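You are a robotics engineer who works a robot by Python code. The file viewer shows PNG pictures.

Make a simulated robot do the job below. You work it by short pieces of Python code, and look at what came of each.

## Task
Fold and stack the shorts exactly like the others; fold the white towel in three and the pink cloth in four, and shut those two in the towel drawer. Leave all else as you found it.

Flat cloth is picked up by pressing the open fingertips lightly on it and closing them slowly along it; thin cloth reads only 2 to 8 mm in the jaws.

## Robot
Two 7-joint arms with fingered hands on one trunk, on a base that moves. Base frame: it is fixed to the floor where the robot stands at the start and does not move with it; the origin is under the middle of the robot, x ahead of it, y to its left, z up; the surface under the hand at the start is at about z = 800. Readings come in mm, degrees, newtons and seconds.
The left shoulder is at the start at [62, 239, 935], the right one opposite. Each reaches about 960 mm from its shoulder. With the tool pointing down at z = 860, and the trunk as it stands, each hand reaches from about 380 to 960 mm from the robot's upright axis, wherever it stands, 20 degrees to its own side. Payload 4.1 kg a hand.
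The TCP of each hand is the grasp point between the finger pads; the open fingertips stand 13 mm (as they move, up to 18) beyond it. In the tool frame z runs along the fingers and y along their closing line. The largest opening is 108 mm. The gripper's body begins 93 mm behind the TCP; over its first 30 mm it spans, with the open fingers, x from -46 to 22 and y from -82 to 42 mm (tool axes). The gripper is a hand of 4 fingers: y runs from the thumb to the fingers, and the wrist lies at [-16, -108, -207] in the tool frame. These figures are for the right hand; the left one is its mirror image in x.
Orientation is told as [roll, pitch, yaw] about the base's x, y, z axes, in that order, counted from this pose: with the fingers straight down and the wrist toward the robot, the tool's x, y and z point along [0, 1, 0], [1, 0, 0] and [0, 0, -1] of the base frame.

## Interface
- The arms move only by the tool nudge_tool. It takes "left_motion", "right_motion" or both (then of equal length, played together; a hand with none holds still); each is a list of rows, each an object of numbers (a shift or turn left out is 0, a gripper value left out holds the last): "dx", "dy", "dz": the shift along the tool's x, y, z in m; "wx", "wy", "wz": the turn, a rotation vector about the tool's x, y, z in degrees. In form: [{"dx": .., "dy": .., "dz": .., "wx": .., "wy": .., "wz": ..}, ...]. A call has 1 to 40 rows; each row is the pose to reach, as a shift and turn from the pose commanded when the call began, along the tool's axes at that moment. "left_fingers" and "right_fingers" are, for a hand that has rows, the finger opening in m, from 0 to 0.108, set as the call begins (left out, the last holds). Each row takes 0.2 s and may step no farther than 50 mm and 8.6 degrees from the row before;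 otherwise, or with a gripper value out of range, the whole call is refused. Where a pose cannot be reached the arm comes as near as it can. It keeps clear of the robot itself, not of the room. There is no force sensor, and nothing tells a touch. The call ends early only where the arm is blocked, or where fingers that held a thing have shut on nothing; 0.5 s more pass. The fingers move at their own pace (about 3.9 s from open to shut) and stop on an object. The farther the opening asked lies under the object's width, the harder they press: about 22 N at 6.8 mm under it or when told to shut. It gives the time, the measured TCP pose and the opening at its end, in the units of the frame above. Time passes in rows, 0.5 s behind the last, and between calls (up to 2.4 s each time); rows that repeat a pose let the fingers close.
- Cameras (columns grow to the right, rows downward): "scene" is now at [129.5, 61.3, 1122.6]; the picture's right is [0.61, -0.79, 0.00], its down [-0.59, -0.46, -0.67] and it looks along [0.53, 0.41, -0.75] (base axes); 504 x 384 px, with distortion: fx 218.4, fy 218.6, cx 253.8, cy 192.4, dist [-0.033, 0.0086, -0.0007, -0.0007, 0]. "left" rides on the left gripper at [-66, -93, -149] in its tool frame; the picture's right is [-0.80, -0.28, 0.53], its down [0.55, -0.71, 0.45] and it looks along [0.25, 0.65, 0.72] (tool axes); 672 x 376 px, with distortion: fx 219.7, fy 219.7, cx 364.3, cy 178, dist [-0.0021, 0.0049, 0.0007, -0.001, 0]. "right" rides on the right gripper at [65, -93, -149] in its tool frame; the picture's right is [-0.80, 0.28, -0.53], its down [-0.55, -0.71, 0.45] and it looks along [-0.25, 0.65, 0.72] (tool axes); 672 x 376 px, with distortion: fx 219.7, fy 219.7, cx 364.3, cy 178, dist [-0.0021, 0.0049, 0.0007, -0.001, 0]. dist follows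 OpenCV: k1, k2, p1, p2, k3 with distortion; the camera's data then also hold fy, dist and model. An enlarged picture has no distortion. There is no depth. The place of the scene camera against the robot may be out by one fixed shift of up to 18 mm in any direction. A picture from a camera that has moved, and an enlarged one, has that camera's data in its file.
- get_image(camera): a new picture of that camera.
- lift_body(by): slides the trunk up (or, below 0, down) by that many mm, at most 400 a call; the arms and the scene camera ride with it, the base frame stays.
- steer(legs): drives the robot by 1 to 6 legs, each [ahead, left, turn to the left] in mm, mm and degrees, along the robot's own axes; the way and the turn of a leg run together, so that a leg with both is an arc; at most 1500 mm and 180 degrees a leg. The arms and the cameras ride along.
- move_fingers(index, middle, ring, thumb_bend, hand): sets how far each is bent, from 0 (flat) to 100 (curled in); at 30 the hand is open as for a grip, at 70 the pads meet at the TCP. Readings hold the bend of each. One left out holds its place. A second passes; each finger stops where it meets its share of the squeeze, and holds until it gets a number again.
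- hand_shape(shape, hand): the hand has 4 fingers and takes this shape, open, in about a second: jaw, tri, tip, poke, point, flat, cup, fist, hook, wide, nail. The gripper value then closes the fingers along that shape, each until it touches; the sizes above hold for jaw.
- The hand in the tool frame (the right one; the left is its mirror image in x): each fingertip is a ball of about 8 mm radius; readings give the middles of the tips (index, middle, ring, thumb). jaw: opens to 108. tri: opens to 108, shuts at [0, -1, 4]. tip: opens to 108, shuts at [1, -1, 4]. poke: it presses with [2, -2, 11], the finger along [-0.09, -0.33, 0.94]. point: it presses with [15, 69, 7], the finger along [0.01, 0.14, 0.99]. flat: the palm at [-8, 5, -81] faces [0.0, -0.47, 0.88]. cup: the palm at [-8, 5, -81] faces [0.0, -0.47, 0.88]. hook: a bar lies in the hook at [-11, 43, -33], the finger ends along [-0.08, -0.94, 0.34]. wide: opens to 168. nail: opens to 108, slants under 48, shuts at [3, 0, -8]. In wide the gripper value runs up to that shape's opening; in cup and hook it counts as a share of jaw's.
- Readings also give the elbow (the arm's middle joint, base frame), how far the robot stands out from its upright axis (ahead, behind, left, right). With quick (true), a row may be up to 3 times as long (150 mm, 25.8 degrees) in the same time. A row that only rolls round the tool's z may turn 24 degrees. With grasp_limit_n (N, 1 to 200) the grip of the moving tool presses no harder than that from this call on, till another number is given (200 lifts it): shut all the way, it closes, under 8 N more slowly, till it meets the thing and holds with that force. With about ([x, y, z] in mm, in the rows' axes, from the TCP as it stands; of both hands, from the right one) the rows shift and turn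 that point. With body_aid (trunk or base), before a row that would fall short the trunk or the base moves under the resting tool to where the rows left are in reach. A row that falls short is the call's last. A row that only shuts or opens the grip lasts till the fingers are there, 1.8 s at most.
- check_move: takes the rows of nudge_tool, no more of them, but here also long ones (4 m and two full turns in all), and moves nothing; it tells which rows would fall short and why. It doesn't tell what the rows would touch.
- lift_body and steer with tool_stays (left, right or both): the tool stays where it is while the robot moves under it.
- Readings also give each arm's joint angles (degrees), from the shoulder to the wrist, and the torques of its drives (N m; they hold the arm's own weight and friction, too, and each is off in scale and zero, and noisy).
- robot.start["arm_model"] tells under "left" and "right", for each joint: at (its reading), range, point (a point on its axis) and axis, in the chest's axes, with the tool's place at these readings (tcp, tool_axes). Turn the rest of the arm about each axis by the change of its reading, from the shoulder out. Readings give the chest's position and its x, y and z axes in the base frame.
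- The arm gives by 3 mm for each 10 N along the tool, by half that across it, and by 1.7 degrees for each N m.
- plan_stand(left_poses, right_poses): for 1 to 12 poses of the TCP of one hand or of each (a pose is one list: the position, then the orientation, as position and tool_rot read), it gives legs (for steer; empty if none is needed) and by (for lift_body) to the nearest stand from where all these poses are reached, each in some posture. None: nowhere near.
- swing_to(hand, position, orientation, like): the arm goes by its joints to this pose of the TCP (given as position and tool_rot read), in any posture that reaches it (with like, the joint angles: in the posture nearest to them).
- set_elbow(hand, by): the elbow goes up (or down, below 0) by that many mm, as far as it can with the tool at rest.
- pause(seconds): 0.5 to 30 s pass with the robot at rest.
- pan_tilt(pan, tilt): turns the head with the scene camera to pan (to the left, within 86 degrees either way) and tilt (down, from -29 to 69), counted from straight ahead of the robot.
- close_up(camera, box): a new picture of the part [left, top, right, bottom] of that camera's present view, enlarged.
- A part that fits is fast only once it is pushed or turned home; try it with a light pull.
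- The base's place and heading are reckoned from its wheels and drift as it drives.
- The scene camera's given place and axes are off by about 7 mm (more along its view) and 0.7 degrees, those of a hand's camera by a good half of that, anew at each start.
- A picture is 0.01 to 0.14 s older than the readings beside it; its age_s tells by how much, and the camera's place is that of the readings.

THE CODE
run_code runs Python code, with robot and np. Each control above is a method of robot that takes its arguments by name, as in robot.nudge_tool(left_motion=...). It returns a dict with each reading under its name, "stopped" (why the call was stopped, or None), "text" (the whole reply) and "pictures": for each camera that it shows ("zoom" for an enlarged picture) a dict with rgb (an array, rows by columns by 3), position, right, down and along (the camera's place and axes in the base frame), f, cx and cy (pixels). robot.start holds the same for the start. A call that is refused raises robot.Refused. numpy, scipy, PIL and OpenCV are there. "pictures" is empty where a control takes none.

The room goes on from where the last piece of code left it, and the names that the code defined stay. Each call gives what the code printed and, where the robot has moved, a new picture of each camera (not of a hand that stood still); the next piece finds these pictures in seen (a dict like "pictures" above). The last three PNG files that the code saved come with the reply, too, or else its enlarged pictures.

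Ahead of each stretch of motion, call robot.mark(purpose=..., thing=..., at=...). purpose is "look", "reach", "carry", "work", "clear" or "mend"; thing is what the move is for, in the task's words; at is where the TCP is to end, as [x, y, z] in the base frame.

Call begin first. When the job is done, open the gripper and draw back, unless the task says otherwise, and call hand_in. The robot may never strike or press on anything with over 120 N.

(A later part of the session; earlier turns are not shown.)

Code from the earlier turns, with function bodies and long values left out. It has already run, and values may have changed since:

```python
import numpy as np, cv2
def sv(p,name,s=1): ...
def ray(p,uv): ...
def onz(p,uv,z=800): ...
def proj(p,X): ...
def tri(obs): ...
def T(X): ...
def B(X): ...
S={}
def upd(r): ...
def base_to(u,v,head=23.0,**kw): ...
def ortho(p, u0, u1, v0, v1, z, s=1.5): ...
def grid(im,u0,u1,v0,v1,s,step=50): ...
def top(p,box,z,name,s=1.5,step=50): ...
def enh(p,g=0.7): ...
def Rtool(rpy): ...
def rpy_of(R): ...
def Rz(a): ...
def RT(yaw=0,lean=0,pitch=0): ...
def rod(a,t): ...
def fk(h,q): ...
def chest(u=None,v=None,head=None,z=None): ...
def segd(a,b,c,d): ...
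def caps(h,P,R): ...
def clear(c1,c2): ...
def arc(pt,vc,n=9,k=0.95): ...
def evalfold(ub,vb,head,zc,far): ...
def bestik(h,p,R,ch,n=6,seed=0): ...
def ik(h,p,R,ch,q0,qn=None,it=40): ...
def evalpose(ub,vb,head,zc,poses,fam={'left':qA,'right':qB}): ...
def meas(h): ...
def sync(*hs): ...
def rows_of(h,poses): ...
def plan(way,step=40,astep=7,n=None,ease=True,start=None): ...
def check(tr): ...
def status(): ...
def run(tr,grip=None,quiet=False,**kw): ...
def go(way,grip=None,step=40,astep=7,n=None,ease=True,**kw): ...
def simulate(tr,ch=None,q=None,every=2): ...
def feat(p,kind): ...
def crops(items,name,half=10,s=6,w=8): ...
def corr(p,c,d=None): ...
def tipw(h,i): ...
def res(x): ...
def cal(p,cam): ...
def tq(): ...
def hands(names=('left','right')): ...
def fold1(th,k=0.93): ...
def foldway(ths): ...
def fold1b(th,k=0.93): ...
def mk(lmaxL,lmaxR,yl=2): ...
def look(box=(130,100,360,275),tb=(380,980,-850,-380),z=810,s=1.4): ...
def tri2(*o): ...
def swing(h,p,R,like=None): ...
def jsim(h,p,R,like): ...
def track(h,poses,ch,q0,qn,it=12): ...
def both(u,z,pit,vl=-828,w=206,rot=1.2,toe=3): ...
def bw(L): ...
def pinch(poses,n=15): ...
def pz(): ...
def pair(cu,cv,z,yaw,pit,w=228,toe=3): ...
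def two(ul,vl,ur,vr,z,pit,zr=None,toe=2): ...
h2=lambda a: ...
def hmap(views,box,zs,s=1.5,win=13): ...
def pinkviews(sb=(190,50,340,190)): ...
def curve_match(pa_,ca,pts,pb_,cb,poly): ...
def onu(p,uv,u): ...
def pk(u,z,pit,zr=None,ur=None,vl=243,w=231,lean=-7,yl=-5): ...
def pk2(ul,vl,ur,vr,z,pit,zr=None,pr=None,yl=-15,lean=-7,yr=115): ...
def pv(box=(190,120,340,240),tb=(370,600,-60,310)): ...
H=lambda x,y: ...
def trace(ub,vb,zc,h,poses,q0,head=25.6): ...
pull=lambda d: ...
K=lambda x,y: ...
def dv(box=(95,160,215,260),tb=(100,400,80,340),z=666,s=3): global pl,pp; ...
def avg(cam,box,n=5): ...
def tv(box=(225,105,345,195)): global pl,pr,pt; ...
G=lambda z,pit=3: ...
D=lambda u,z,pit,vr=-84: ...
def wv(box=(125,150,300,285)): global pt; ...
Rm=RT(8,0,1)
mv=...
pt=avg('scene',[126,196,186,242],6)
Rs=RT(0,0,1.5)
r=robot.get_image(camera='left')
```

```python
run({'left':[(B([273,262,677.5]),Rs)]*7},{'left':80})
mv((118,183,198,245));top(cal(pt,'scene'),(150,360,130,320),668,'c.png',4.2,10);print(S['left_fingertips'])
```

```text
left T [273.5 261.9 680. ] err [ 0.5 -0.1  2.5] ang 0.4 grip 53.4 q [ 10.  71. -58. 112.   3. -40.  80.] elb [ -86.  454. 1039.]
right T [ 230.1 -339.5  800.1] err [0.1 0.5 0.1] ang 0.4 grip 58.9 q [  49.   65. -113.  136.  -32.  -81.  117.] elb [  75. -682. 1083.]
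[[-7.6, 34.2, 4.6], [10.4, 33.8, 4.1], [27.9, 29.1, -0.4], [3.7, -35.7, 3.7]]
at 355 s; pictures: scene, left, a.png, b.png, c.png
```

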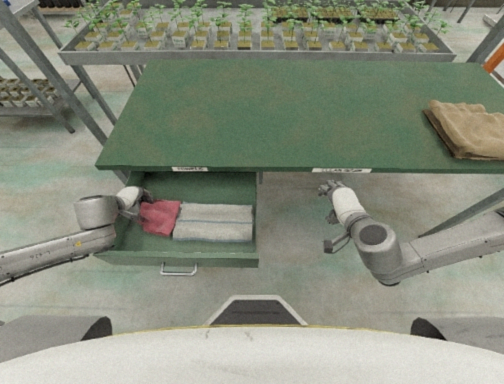

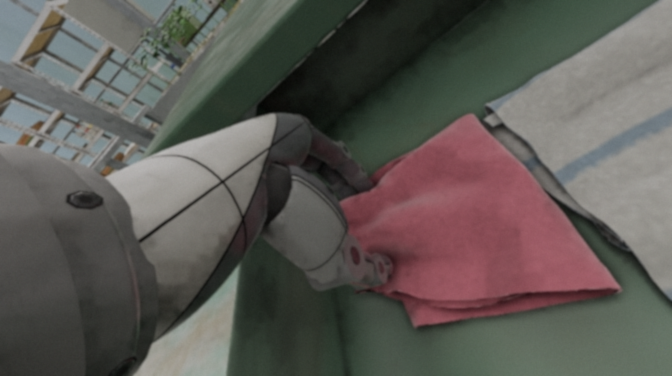

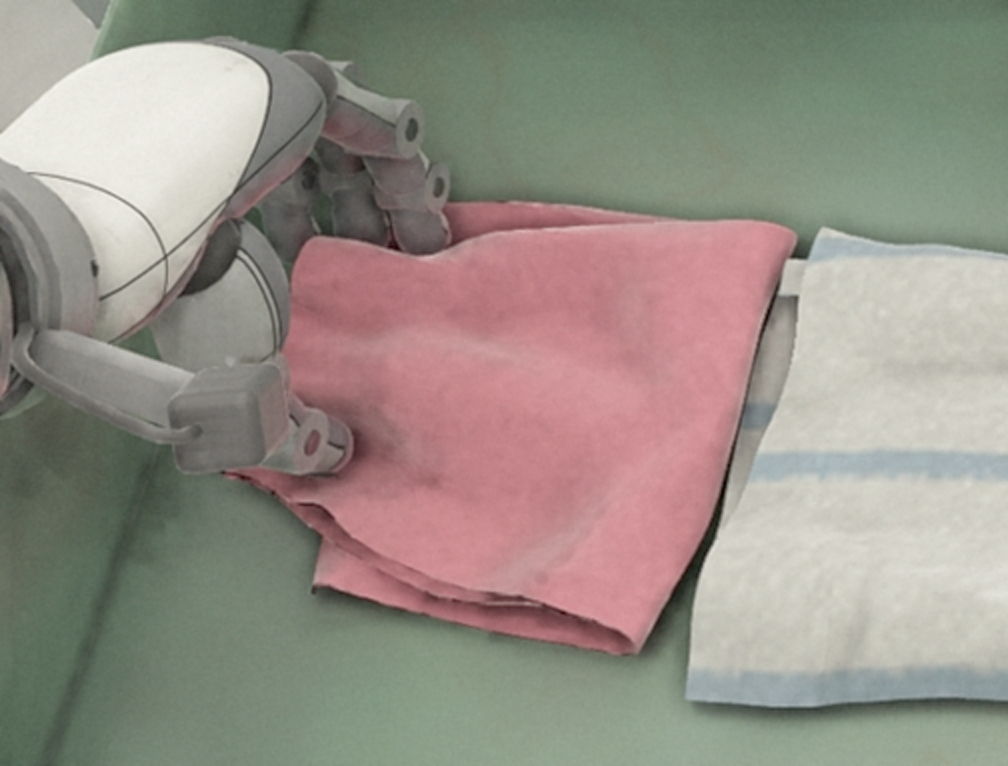

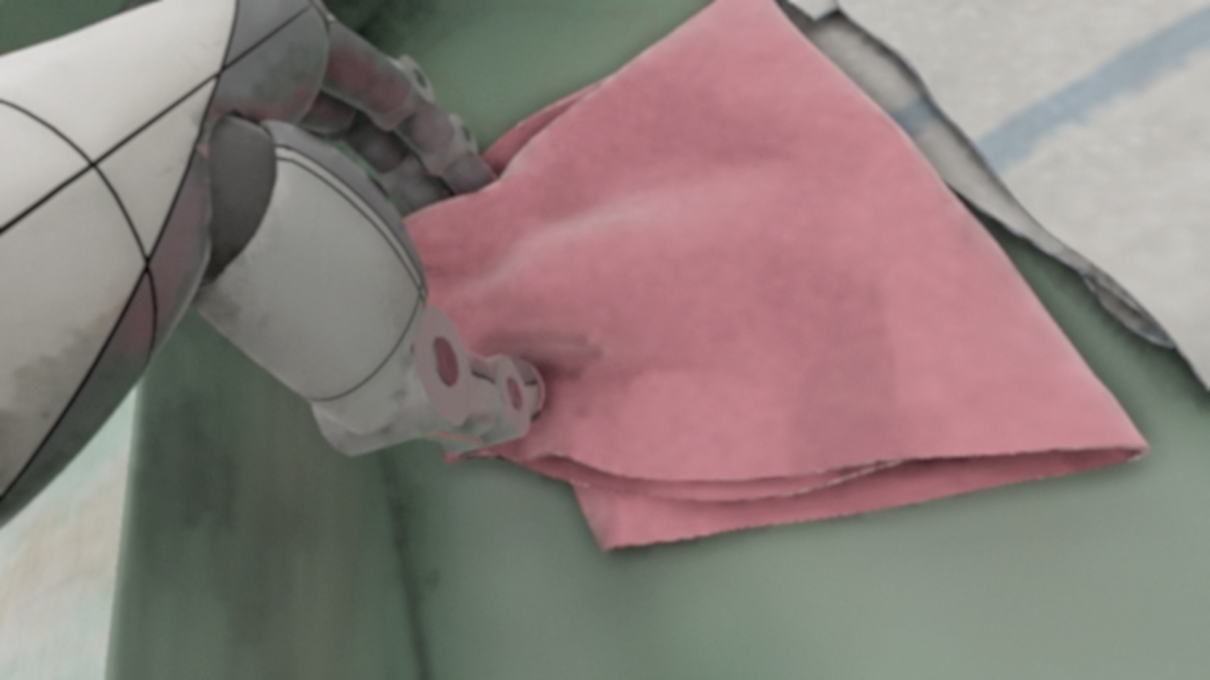

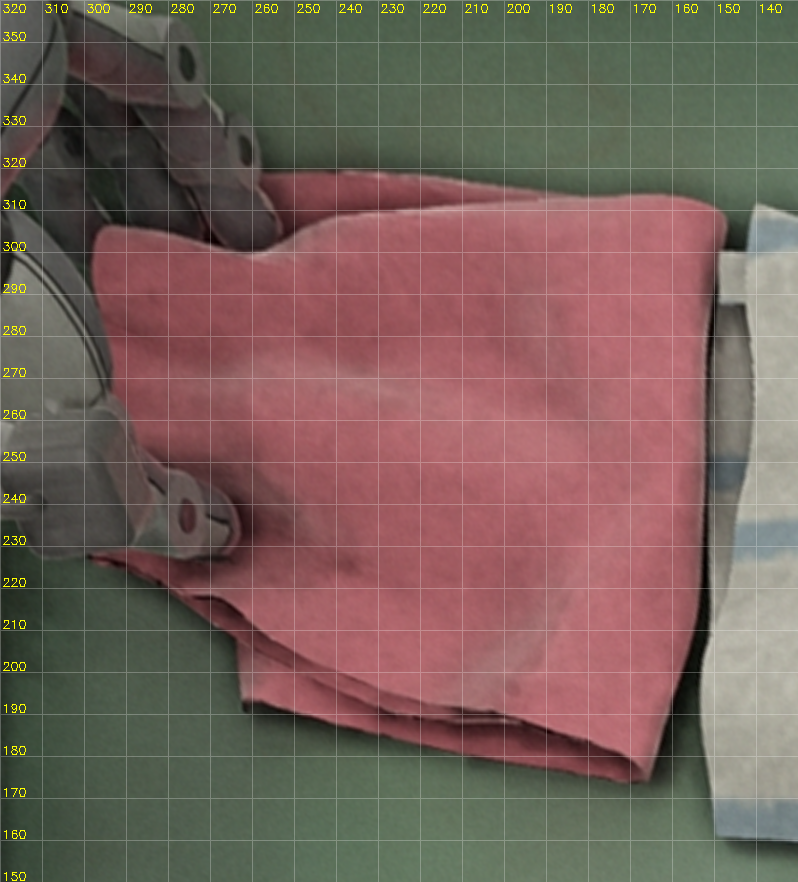

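```python
run({'left':[(B([273,262,681]),RT(0,0,4)),(B([273,262,686]),RT(0,0,9)),(B([272,262,695]),RT(0,0,12)),(B([268,262,712]),RT(0,0,12)),(B([262,262,732]),RT(0,0,9))]},{'left':62})
mv((118,183,198,245));top(cal(pt,'scene'),(150,360,130,320),668,'c.png',4.2,10);print(S['left_fingertips'])
```

```text
left T [262.7 262.  731.9] err [ 0.7  0.  -0.1] ang 0.3 grip 61.8 q [  1.  75. -50. 119.  -8. -40.  86.] elb [-123.  465. 1058.]
right T [ 230.3 -339.2  800. ] err [0.3 0.8 0. ] ang 0.4 grip 58.9 q [  49.   65. -113.  136.  -32.  -81.  117.] elb [  75. -682. 1083.]
[[-9.2, 37.9, 4.7], [10.0, 37.8, 3.8], [27.8, 38.6, 0.0], [3.2, -38.8, 2.4]]
at 357 s; pictures: scene, left, a.png, b.png, c.png
```

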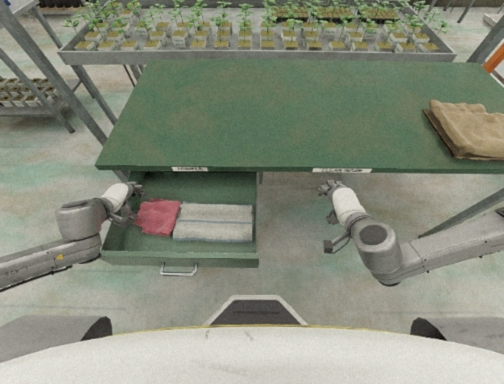

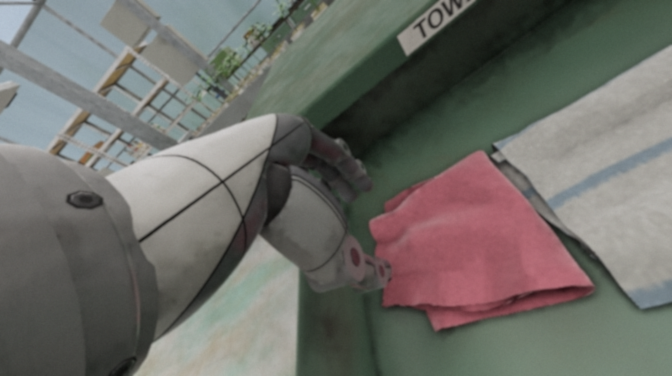

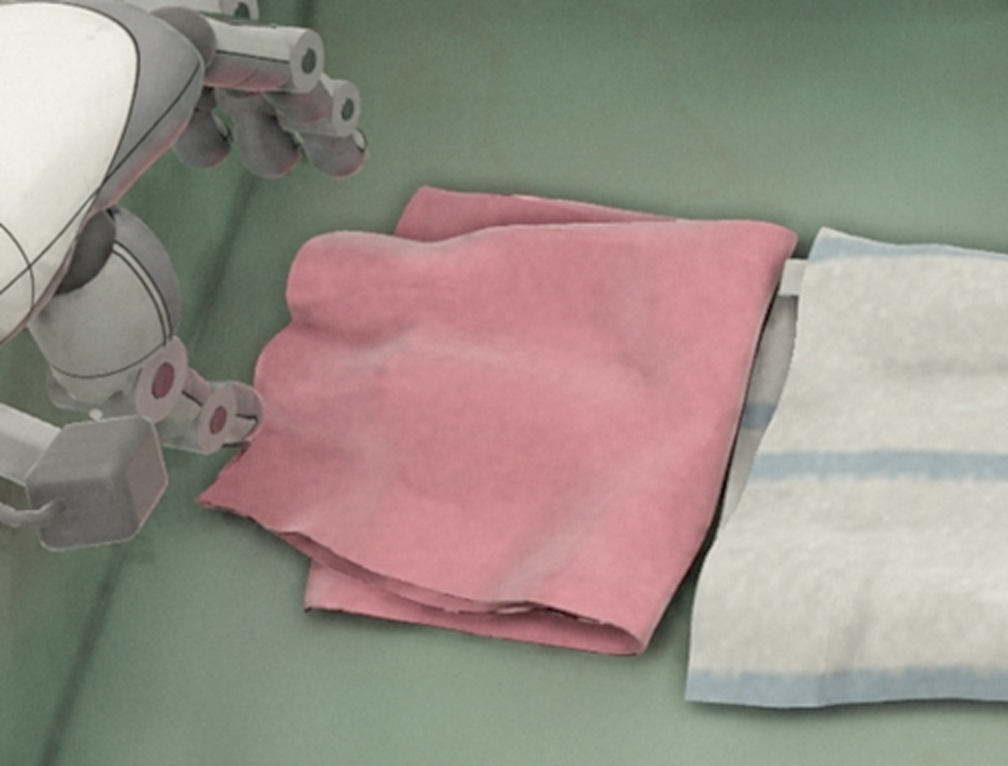

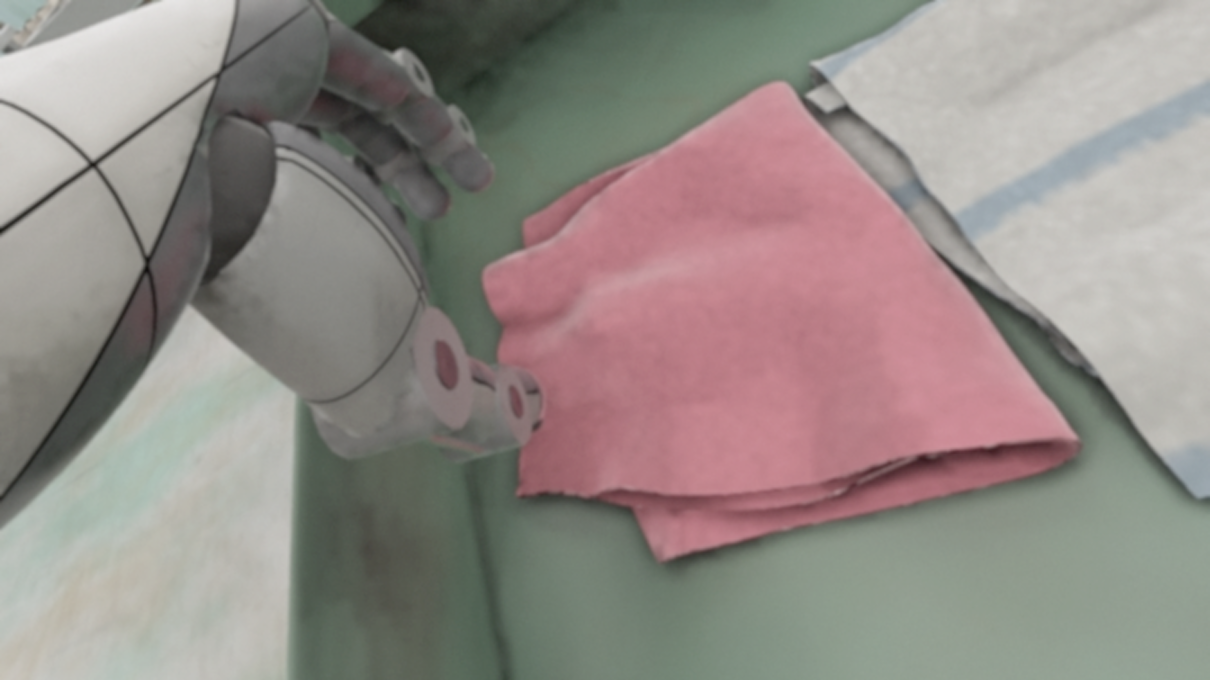

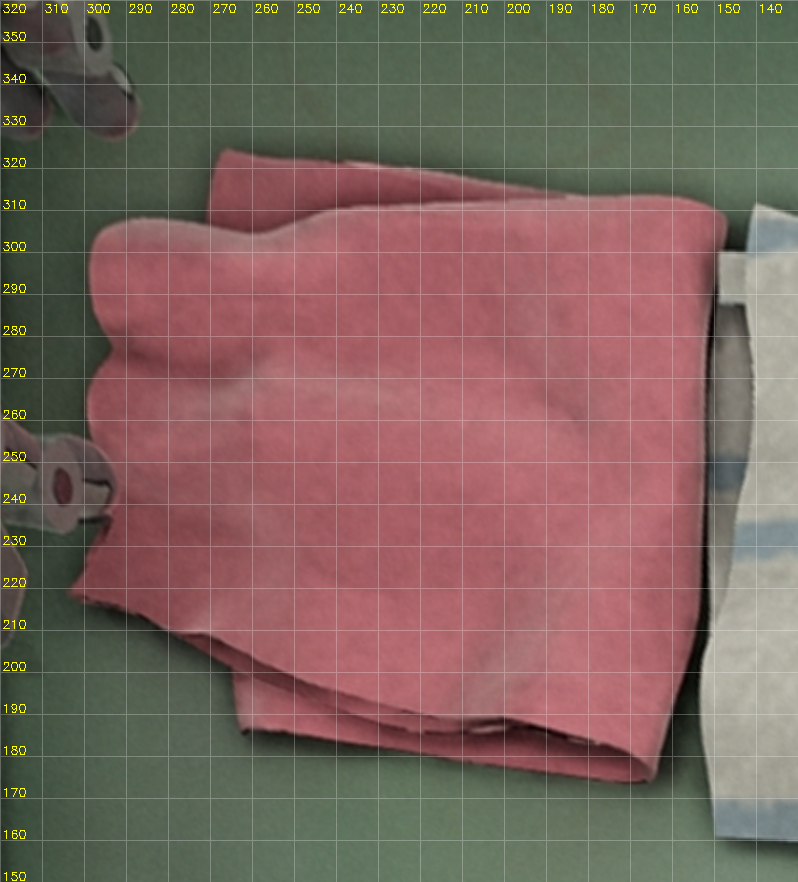

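```python
ch=chest();q=np.array(S['left_joint angles'])
W=[(B([250,230,745]),RT(30,0,0)),(B([243,185,735]),RT(65,0,-10)),(B([243,165,705]),RT(83,0,-18)),(B([243,165,688]),RT(83,0,-18)),(B([243,187,678]),RT(83,0,3)),(B([243,200,760]),RT(83,0,0)),(B([230,225,830]),RT(60,0,-10)),(B([190,238,825]),RT(15,0,-28)),(B([162,238,812]),RT(0,0,-35)),(B([213,238,745]),RT(0,0,-28)),(B([281,238,692]),RT(0,0,-20))]
tr=plan({'left':W},step=35,astep=8);print(len(tr['left']));c_=robot.check_move(left_motion=rows_of('left',tr['left'][:40]));print(c_['text'][:400])
for p,R in tr['left'][::2]:
    q,e,P=ik('left',p,R,ch,q,it=30);print(T(p).round(),round(e,1),q.round(),T(P[3]).round(),T(P[5]).round())
```

```text
35
every row is in reach
left fingertips at the last pose, as now bent (base frame): [[185.0, 343.0, 674.0], [177.0, 360.0, 675.0], [172.0, 378.0, 678.0], [115.0, 324.0, 702.0]]
[260. 258. 735.] 0.0 [  2.  74. -50. 121.  -6. -45.  87.] [-120.  461. 1054.] [124. 267. 925.]
[254. 243. 743.] 0.0 [  6.  69. -51. 126.   2. -66.  92.] [-101.  449. 1028.] [134. 222. 943.]
[249. 226. 745.] 0.0 [ 10.  63. -50. 128.   8. -84.  98.] [-79. 428. 993.] [152. 183. 953.]
[245. 206. 742.] 0.0 [ 13.  57. -49. 128.  14. -97. 109.] [-56. 404. 964.] [172. 153. 958.]
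[243. 187. 736.] 0.0 [  17.   53.  -51.  127.   22. -106.  123.] [-28. 387. 954.] [195. 130. 958.]
[243. 168. 719.] 0.0 [  19.   51.  -51.  124.   32. -107.  138.] [-14. 377. 950.] [215. 124. 947.]
[243. 168. 683.] 0.0 [  20.   49.  -56.  119.   29. -106.  144.] [ -7. 363. 938.] [220. 109. 909.]
[243. 187. 678.] 12.7 [  26.   47.  -68.  115.   22. -113.  150.] [ 24. 348. 940.] [212.  71. 879.]
[243. 197. 745.] 10.2 [  36.   57.  -72.  126.   36. -113.  158.] [  55.  386. 1015.] [214.  90. 951.]
[239. 213. 804.] 0.0 [  41.   69.  -73.  136.   41. -106.  149.] [  41.  427. 1089.] [ 197.  131. 1019.]
[228. 226. 830.] 0.0 [ 39.  80. -70. 141.  42. -92. 133.] [   1.  456. 1141.] [ 180.  177. 1054.]
[217. 231. 829.] 0.0 [ 39.  85. -70. 140.  44. -80. 117.] [ -19.  465. 1166.] [ 178.  207. 1059.]
[205. 234. 828.] 0.0 [ 39.  88. -70. 139.  50. -70.  99.] [ -33.  470. 1185.] [ 182.  233. 1061.]
[189. 238. 825.] 0.0 [ 39.  90. -70. 137.  58. -64.  80.] [ -39.  471. 1197.] [ 188.  254. 1058.]
[162. 238. 813.] 0.0 [ 40.  89. -72. 136.  65. -64.  63.] [ -32.  470. 1192.] [ 191.  254. 1044.]
[199. 238. 760.] 0.0 [ 37.  82. -73. 128.  54. -60.  64.] [ -17.  463. 1148.] [207. 254. 994.]
[250. 238. 713.] 0.0 [ 34.  75. -73. 118.  46. -55.  65.] [  -1.  449. 1103.] [233. 254. 946.]
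[281. 238. 692.] 0.0 [ 34.  71. -73. 112.  42. -52.  64.] [   9.  439. 1081.] [250. 254. 923.]
at 357 s; pictures: scene
```

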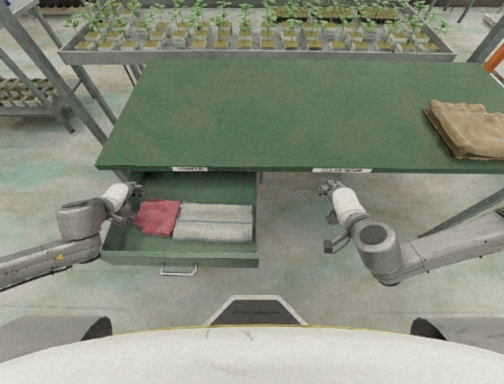

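```python
yk=82;hd=np.array([np.cos(np.radians(yk)),np.sin(np.radians(yk)),0])
def tip_pose(tip,pit,y=23.5):
    R=RT(yk,0,pit);return (B(tip)-R@np.array([0,y,4.]),R)
t0=np.array([248,184,674.5]);t1=t0+hd*23
seq=[tip_pose(t0+[0,0,14],-24),tip_pose(t0+[0,0,4],-24),tip_pose(t0,-24)]+[tip_pose(t0+hd*d,-24) for d in(5,12,19,23)]+[tip_pose(t1,-17),tip_pose(t1,-10),tip_pose(t1-[0,0,.5],-3),tip_pose(t1-[0,0,1],2),tip_pose(t1-[0,0,1.5],5)]
W=[(B([252,228,748]),RT(32,0,-2)),(B([246,185,742]),RT(66,0,-14)),tip_pose(t0+[0,0,32],-24)]
tr=plan({'left':W},step=35,astep=8)
c_=robot.check_move(left_motion=rows_of('left',tr['left']+seq));print(c_['text'][:400],T(seq[-1][0]))
if 'every row' in c_['text']:
    robot.mark(purpose='mend',thing='pink cloth',at=[float(a) for a in seq[-1][0]])
    run(tr,{'left':25});mv((118,173,218,250))
```

```text
every row is in reach
left fingertips at the last pose, as now bent (base frame): [[142.0, 312.0, 673.0], [124.0, 306.0, 674.0], [106.0, 301.0, 678.0], [152.0, 235.0, 668.0]] [247.9 183.2 674.9]
left T [245.7 164.7 719.7] err [ 0.4  0.4 -0. ] ang 0.4 grip 25.2 q [  15.   49.  -41.  123.   38. -105.  136.] elb [-34. 374. 935.]
right T [ 230.3 -339.6  800. ] err [0.3 0.4 0. ] ang 0.4 grip 58.9 q [  49.   65. -113.  136.  -32.  -81.  117.] elb [  75. -682. 1083.]
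at 360 s; pictures: scene, left, a.png, b.png
```

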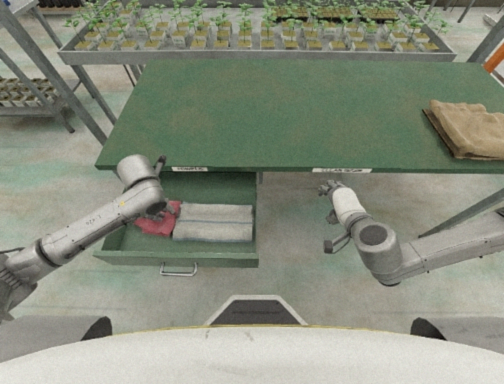

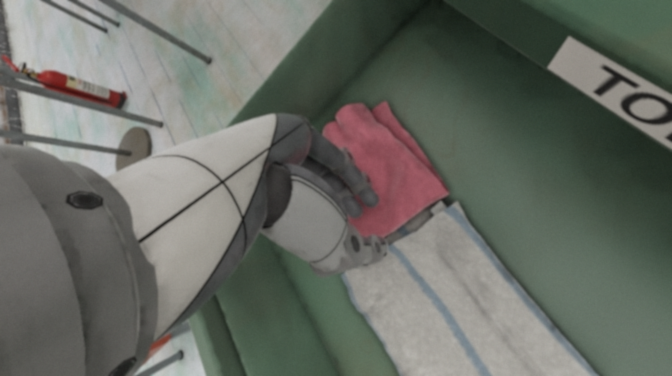

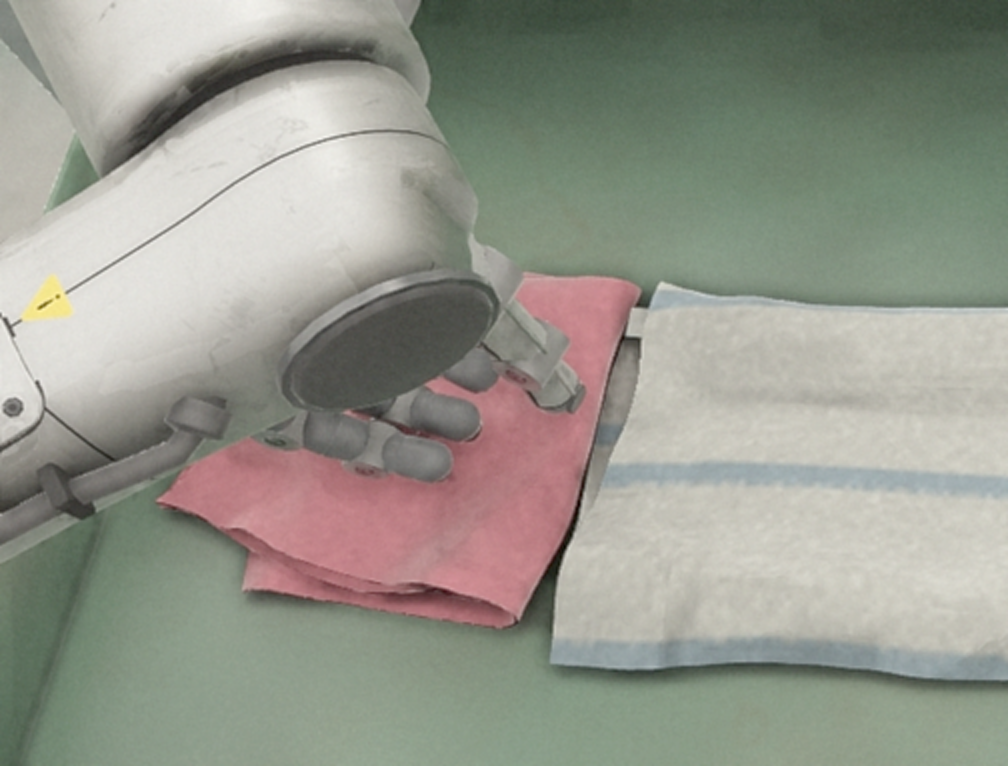

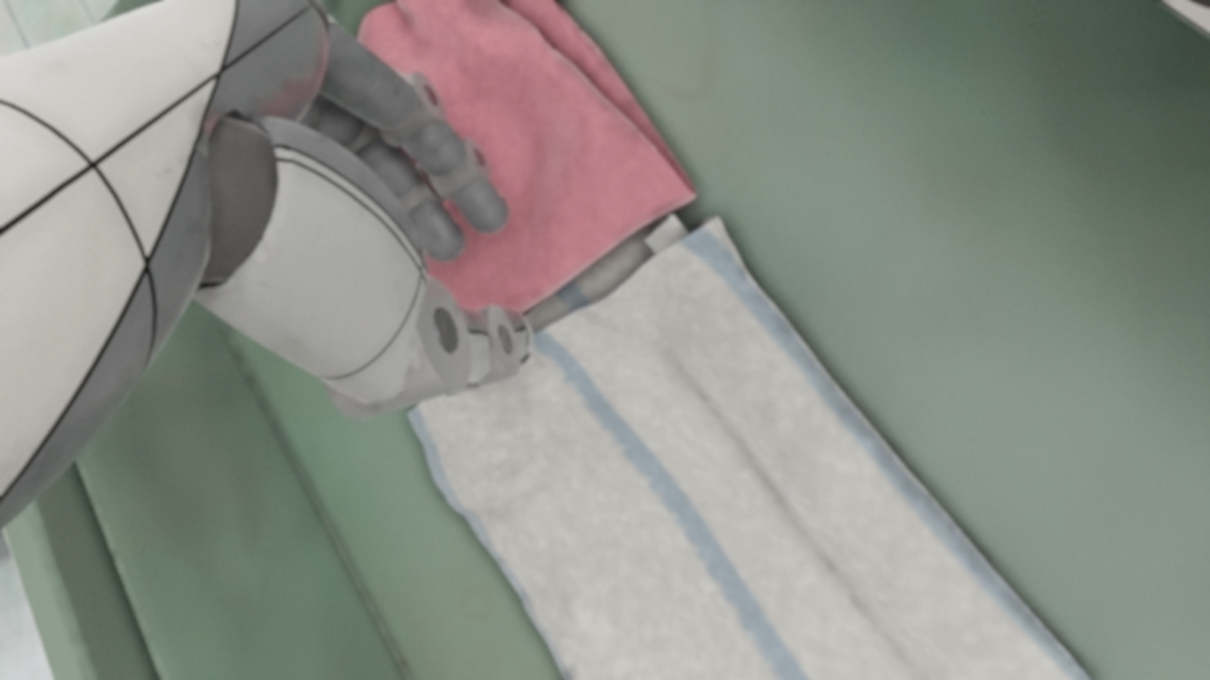

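```python
run({'left':seq},{'left':32});mv((118,173,218,250));print(S['left_fingertips'])
p,R=meas('left');print(T(p+np.array(S['left_fingertips'])@R.T).round(1).tolist())
```

```text
left T [248.9 182.5 679.4] err [ 1.  -0.8  4.5] ang 0.4 grip 33.6 q [  30.   47.  -73.  115.   25. -115.  154.] elb [ 43. 347. 953.]
right T [ 230.2 -340.5  800. ] err [ 0.2 -0.5  0. ] ang 0.4 grip 58.9 q [  49.   65. -113.  136.  -32.  -81.  117.] elb [  75. -682. 1083.]
[[-9.0, 26.6, 3.9], [10.3, 24.0, 4.2], [28.0, 23.7, 0.8], [2.3, -25.0, 3.1]]
[[261.4, 207.8, 677.7], [242.0, 207.9, 677.2], [224.4, 209.7, 680.5], [243.3, 158.4, 674.3]]
at 362 s; pictures: scene, left, a.png, b.png
```

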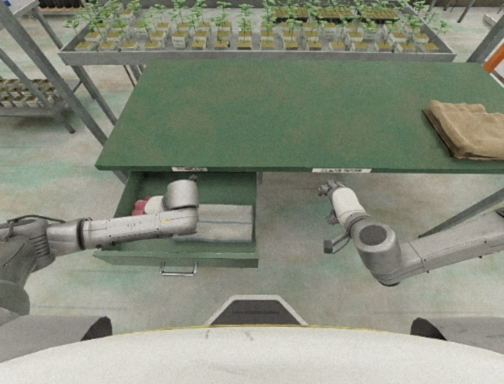

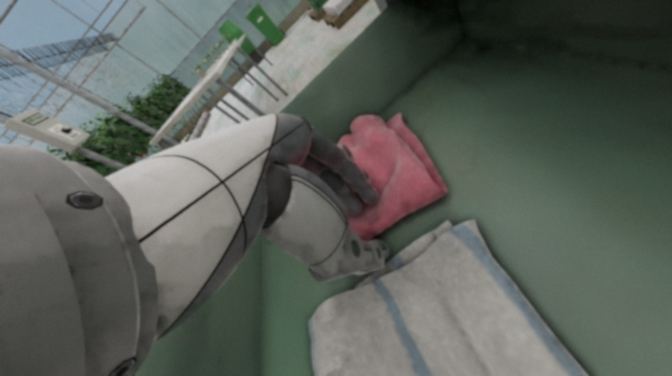

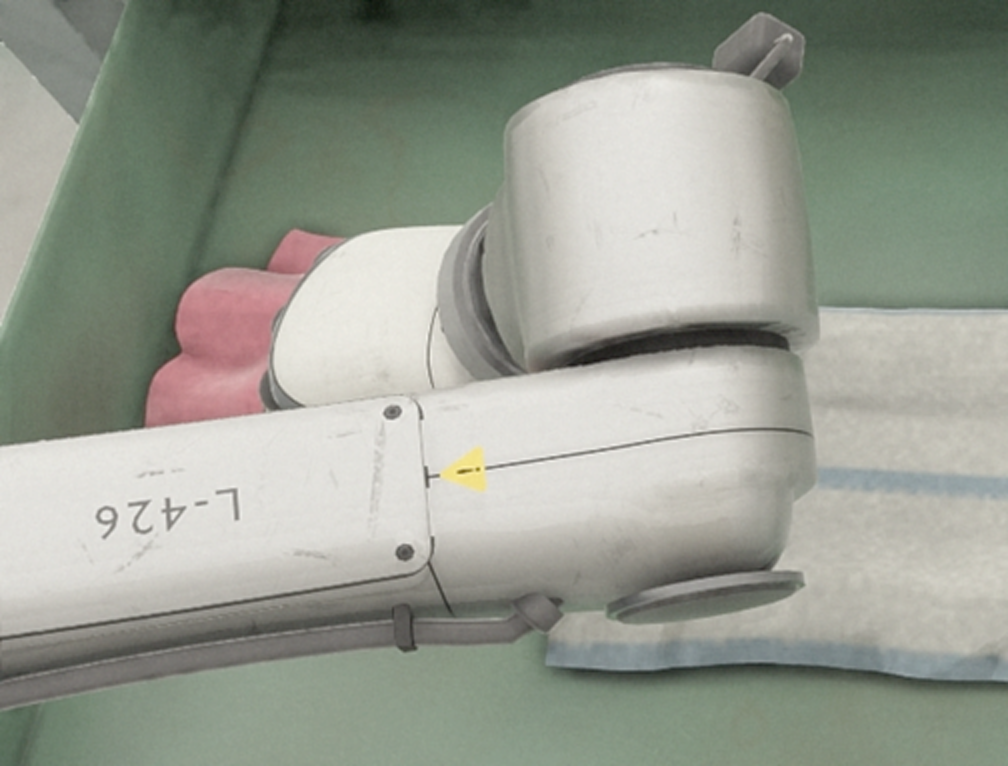

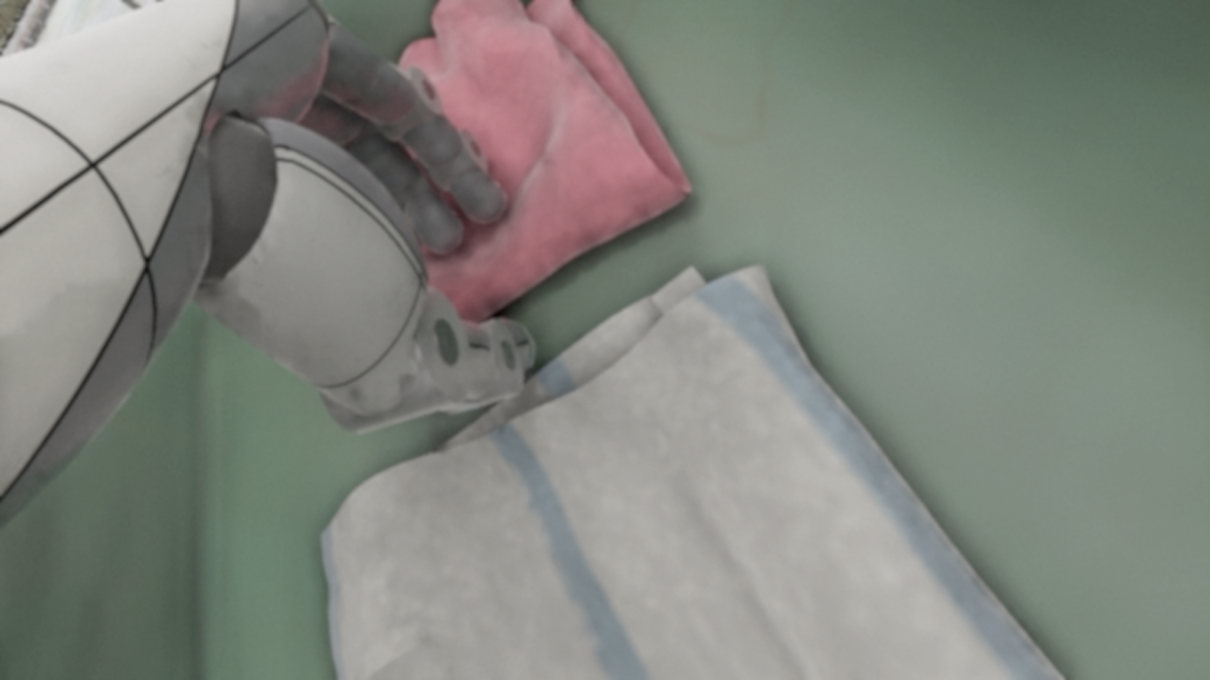

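```python
pinch({'left':seq[-1]},8)
print(S['left_fingertips'])
W=[(B([247,190,712]),RT(81,0,1)),(B([244,212,775]),RT(74,0,-5)),(B([235,228,828]),RT(55,0,-12))]
go({'left':W},step=24,astep=7)
pt=avg('scene',[85,140,215,260],3);sv(enh(pt,.7),'a.png',2)
pl=avg('left',[250,100,560,376],3);sv(enh(pl,.7),'b.png',1.8)
pr=avg('right',[0,0,200,140],3);sv(enh(pr,.8),'c.png',1.5)
```

```text
left T [249.3 183.8 678.9] err [1.4 0.6 4. ] ang 0.3 grip 0.0 q [  30.   47.  -73.  114.   25. -116.  154.] elb [ 44. 347. 953.]
right T [ 230.1 -340.2  800. ] err [ 0.1 -0.2  0. ] ang 0.4 grip 58.9 q [  49.   65. -113.  136.  -32.  -81.  117.] elb [  75. -682. 1083.]
[[-10.4, 2.0, 4.0], [12.8, 0.0, 4.4], [28.2, -1.4, -0.1], [-1.5, -8.6, 3.9]]
left T [235.2 228.3 828.4] err [0.2 0.3 0.4] ang 0.2 grip 0.0 q [ 30.  77. -58. 139.  41. -94. 125.] elb [ -17.  458. 1109.]
right T [ 230.2 -339.3  800.2] err [0.2 0.7 0.2] ang 0.4 grip 58.9 q [  49.   65. -113.  136.  -32.  -81.  117.] elb [  75. -682. 1083.]
at 369 s; pictures: scene, left, a.png, b.png, c.png
```

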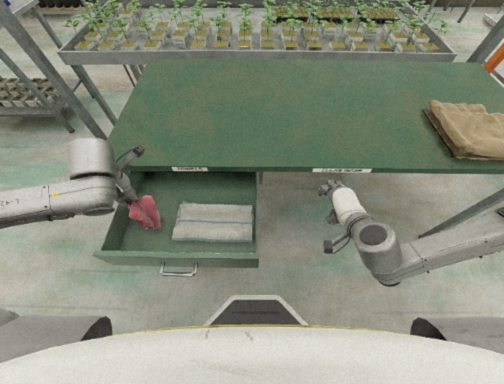

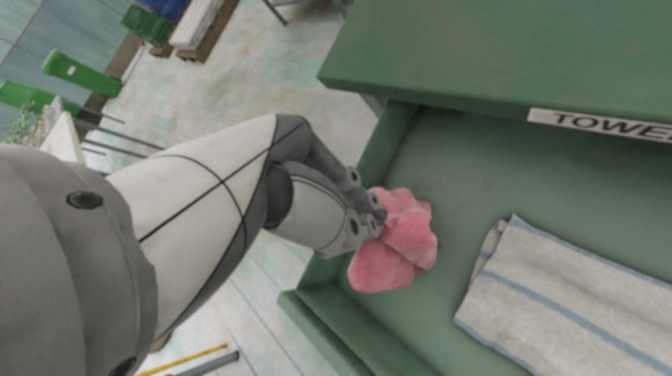

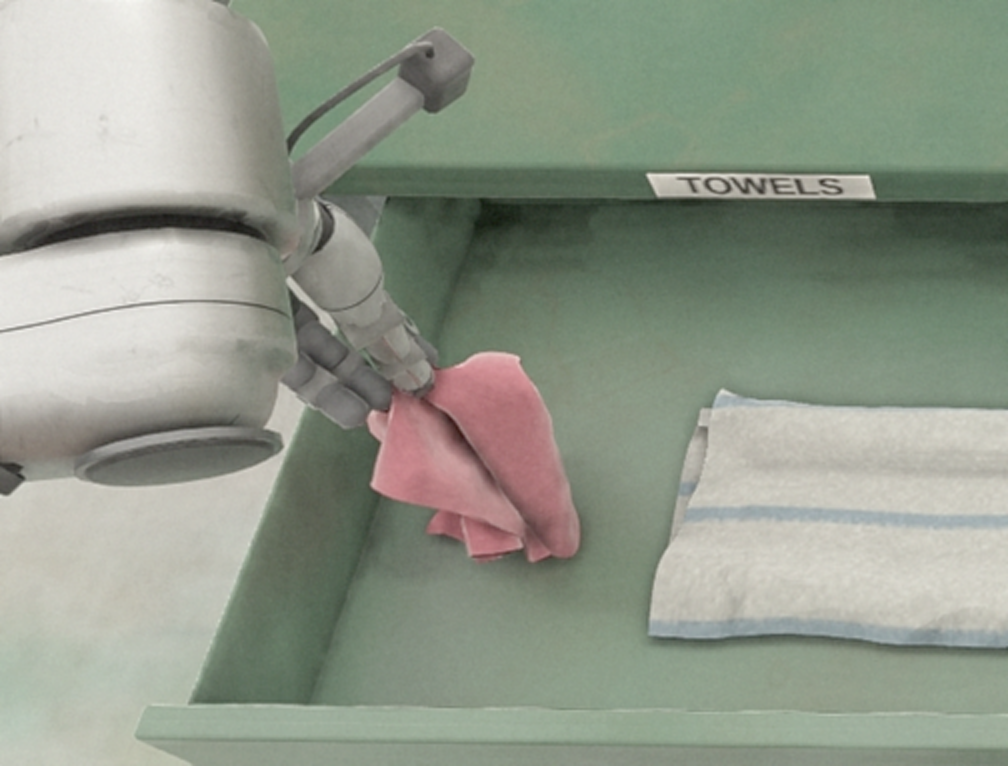

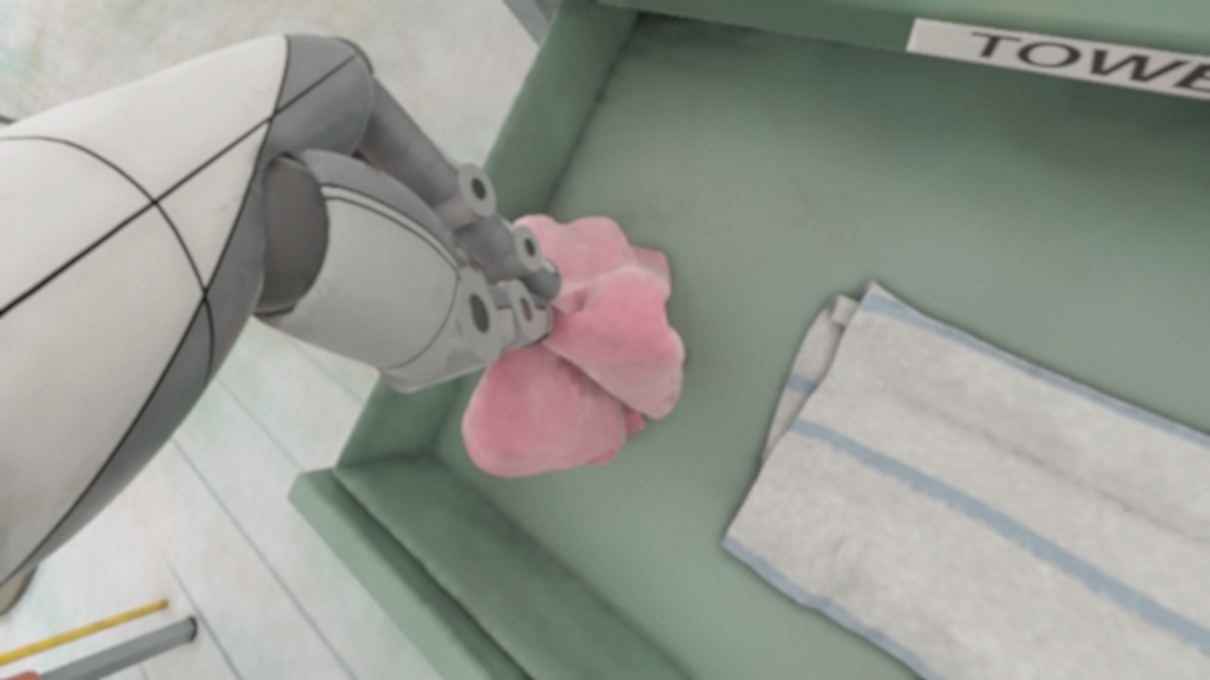

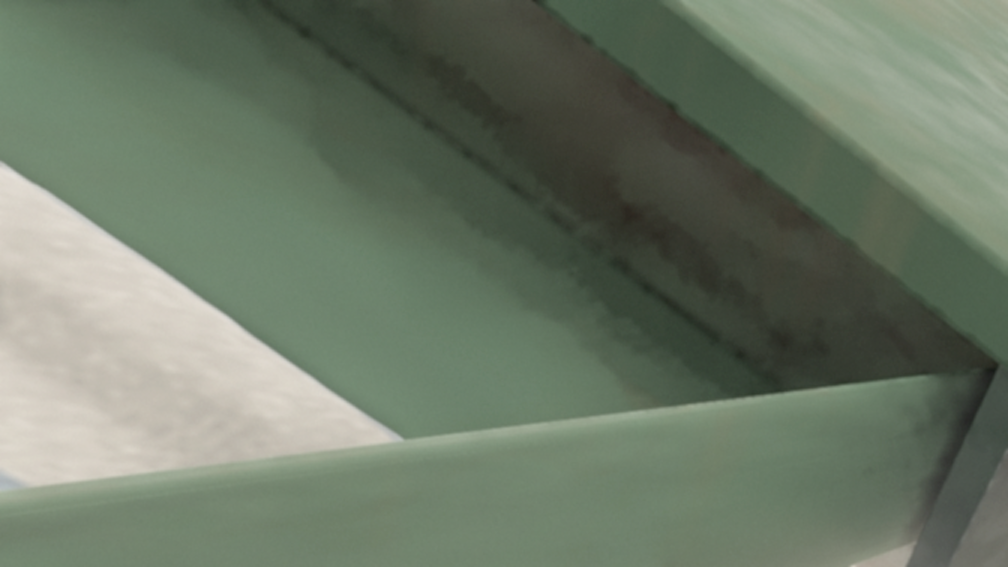

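```python
W=[(B([212,236,828]),RT(25,0,-24)),(B([186,238,822]),RT(0,0,-34))]
robot.mark(purpose='mend',thing='pink cloth',at=[float(a) for a in B([281,238,692])])
go({'left':W},step=24,astep=7,grasp_limit_n=5)
print(S['left_fingertips'])
pt=avg('scene',[85,160,205,270],3);sv(enh(pt,.7),'a.png',2)
pl=avg('left',[250,100,560,376],3);sv(enh(pl,.7),'b.png',1.8)
```

```text
left T [186.7 238.8 822. ] err [0.7 0.8 0. ] ang 0.4 grip 0.0 q [ 34.  86. -58. 134.  68. -70.  59.] elb [ -34.  471. 1166.]
right T [ 230.2 -339.2  800. ] err [0.2 0.8 0. ] ang 0.4 grip 58.9 q [  49.   65. -113.  136.  -32.  -81.  117.] elb [  75. -682. 1083.]
[[-10.0, 3.2, 5.4], [8.6, 2.4, 5.7], [28.1, -0.2, 0.8], [-1.2, -8.1, 4.1]]
at 372 s; pictures: scene, left, a.png, b.png
```

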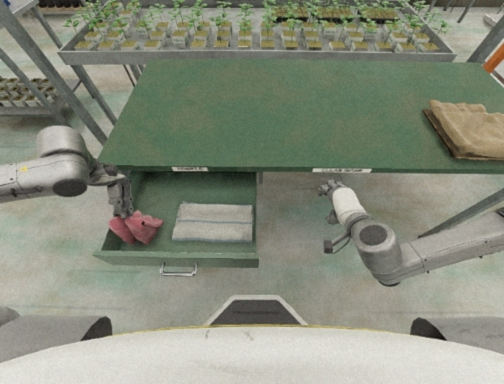

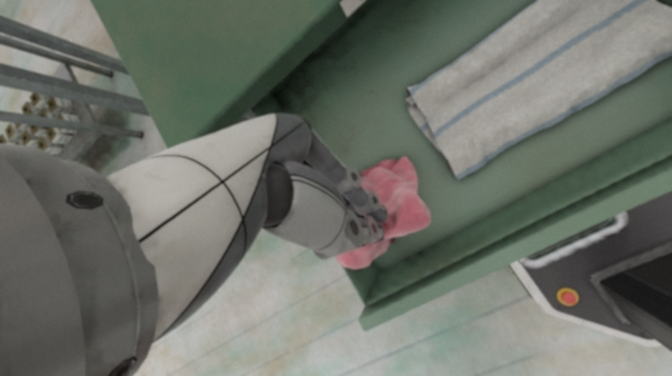

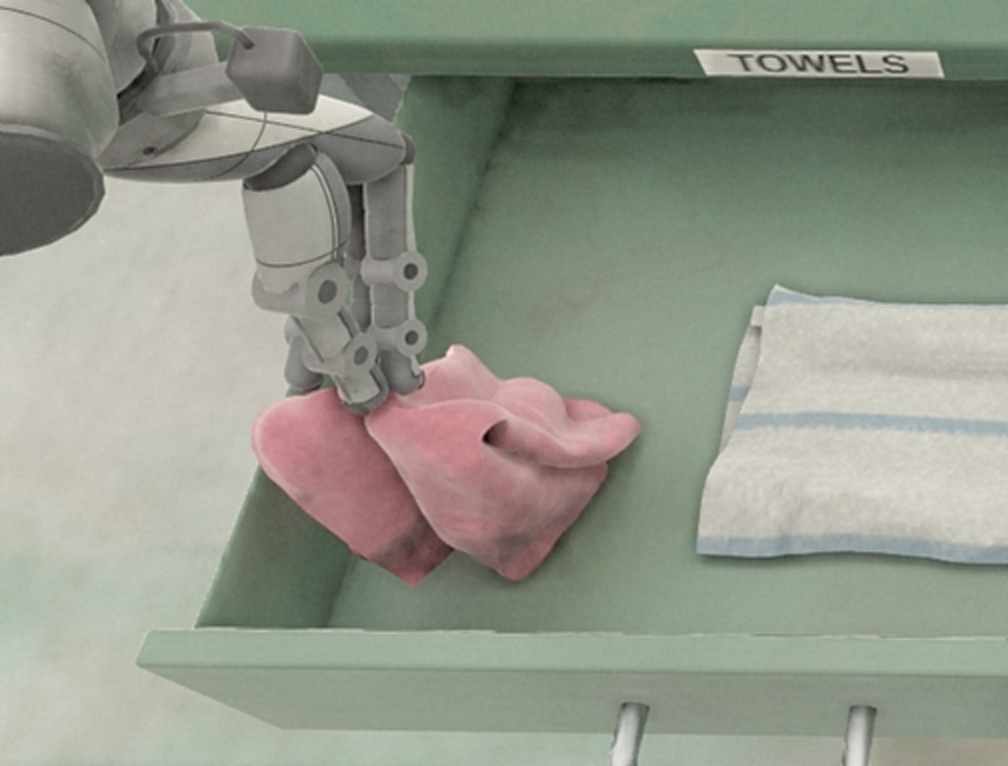

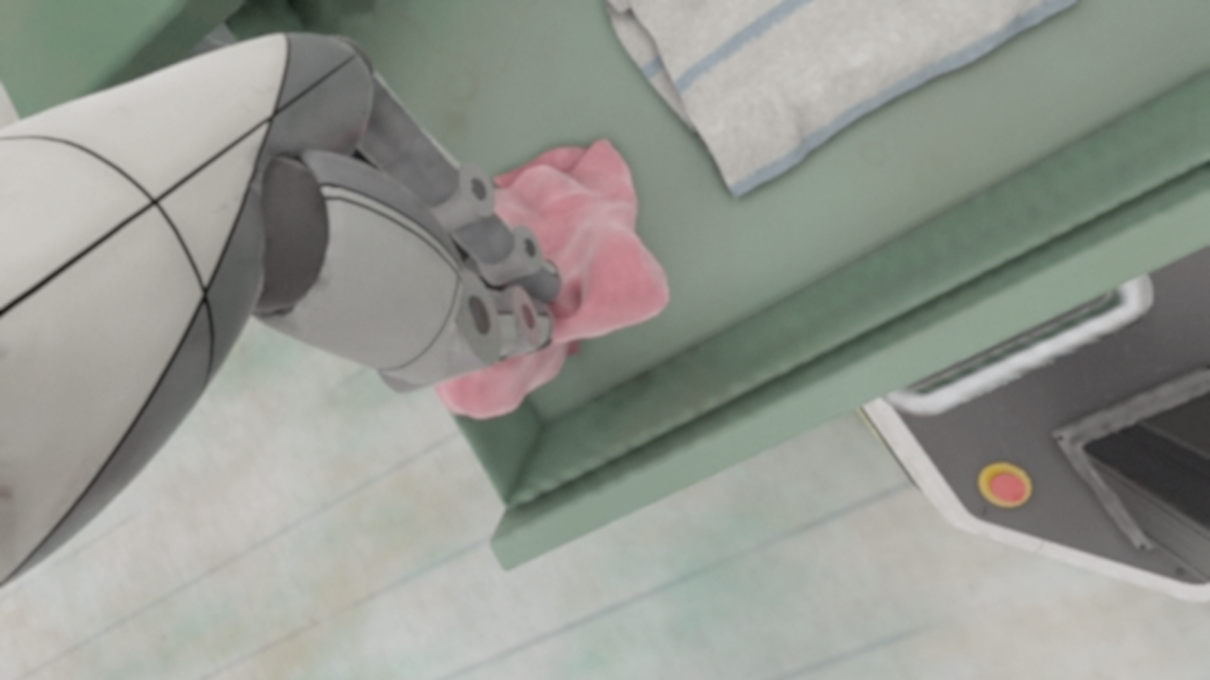

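```python
W=[(B([232,236,885]),RT(-8,0,-34)),(B([305,215,955]),RT(-35,0,-35)),(B([405,165,968]),RT(-70,0,-37)),(B([478,125,955]),RT(-90,0,-38))]
tr=plan({'left':W},step=35,astep=7);c_=robot.check_move(left_motion=rows_of('left',tr['left']));print(c_['text'][:200])
if 'every row' in c_['text']:
    robot.mark(purpose='mend',thing='pink cloth',at=[float(a) for a in B([478,65,816])])
    run(tr,grasp_limit_n=12)
    pt=avg('scene',[120,70,260,185],3);sv(enh(pt,.8),'a.png',2)
    pl=avg('left',[250,60,600,376],3);sv(enh(pl,.8),'b.png',1.8)
```

```text
every row is in reach
left fingertips at the last pose, as now bent (base frame): [[368.0, 316.0, 950.0], [384.0, 325.0, 948.0], [402.0, 332.0, 955.0], [372.0, 327.0, 957.0]]
left T [478.9 125.9 954.9] err [ 0.9  0.9 -0.1] ang 0.1 grip 0.0 q [ 73.  46. -62.  85.  83. -95. -39.] elb [ 209.  280. 1164.]
right T [ 230.3 -340.   799.9] err [ 0.3  0.  -0.1] ang 0.4 grip 58.9 q [  49.   65. -113.  136.  -33.  -81.  117.] elb [  74. -682. 1083.]
at 377 s; pictures: scene, left, a.png, b.png
```

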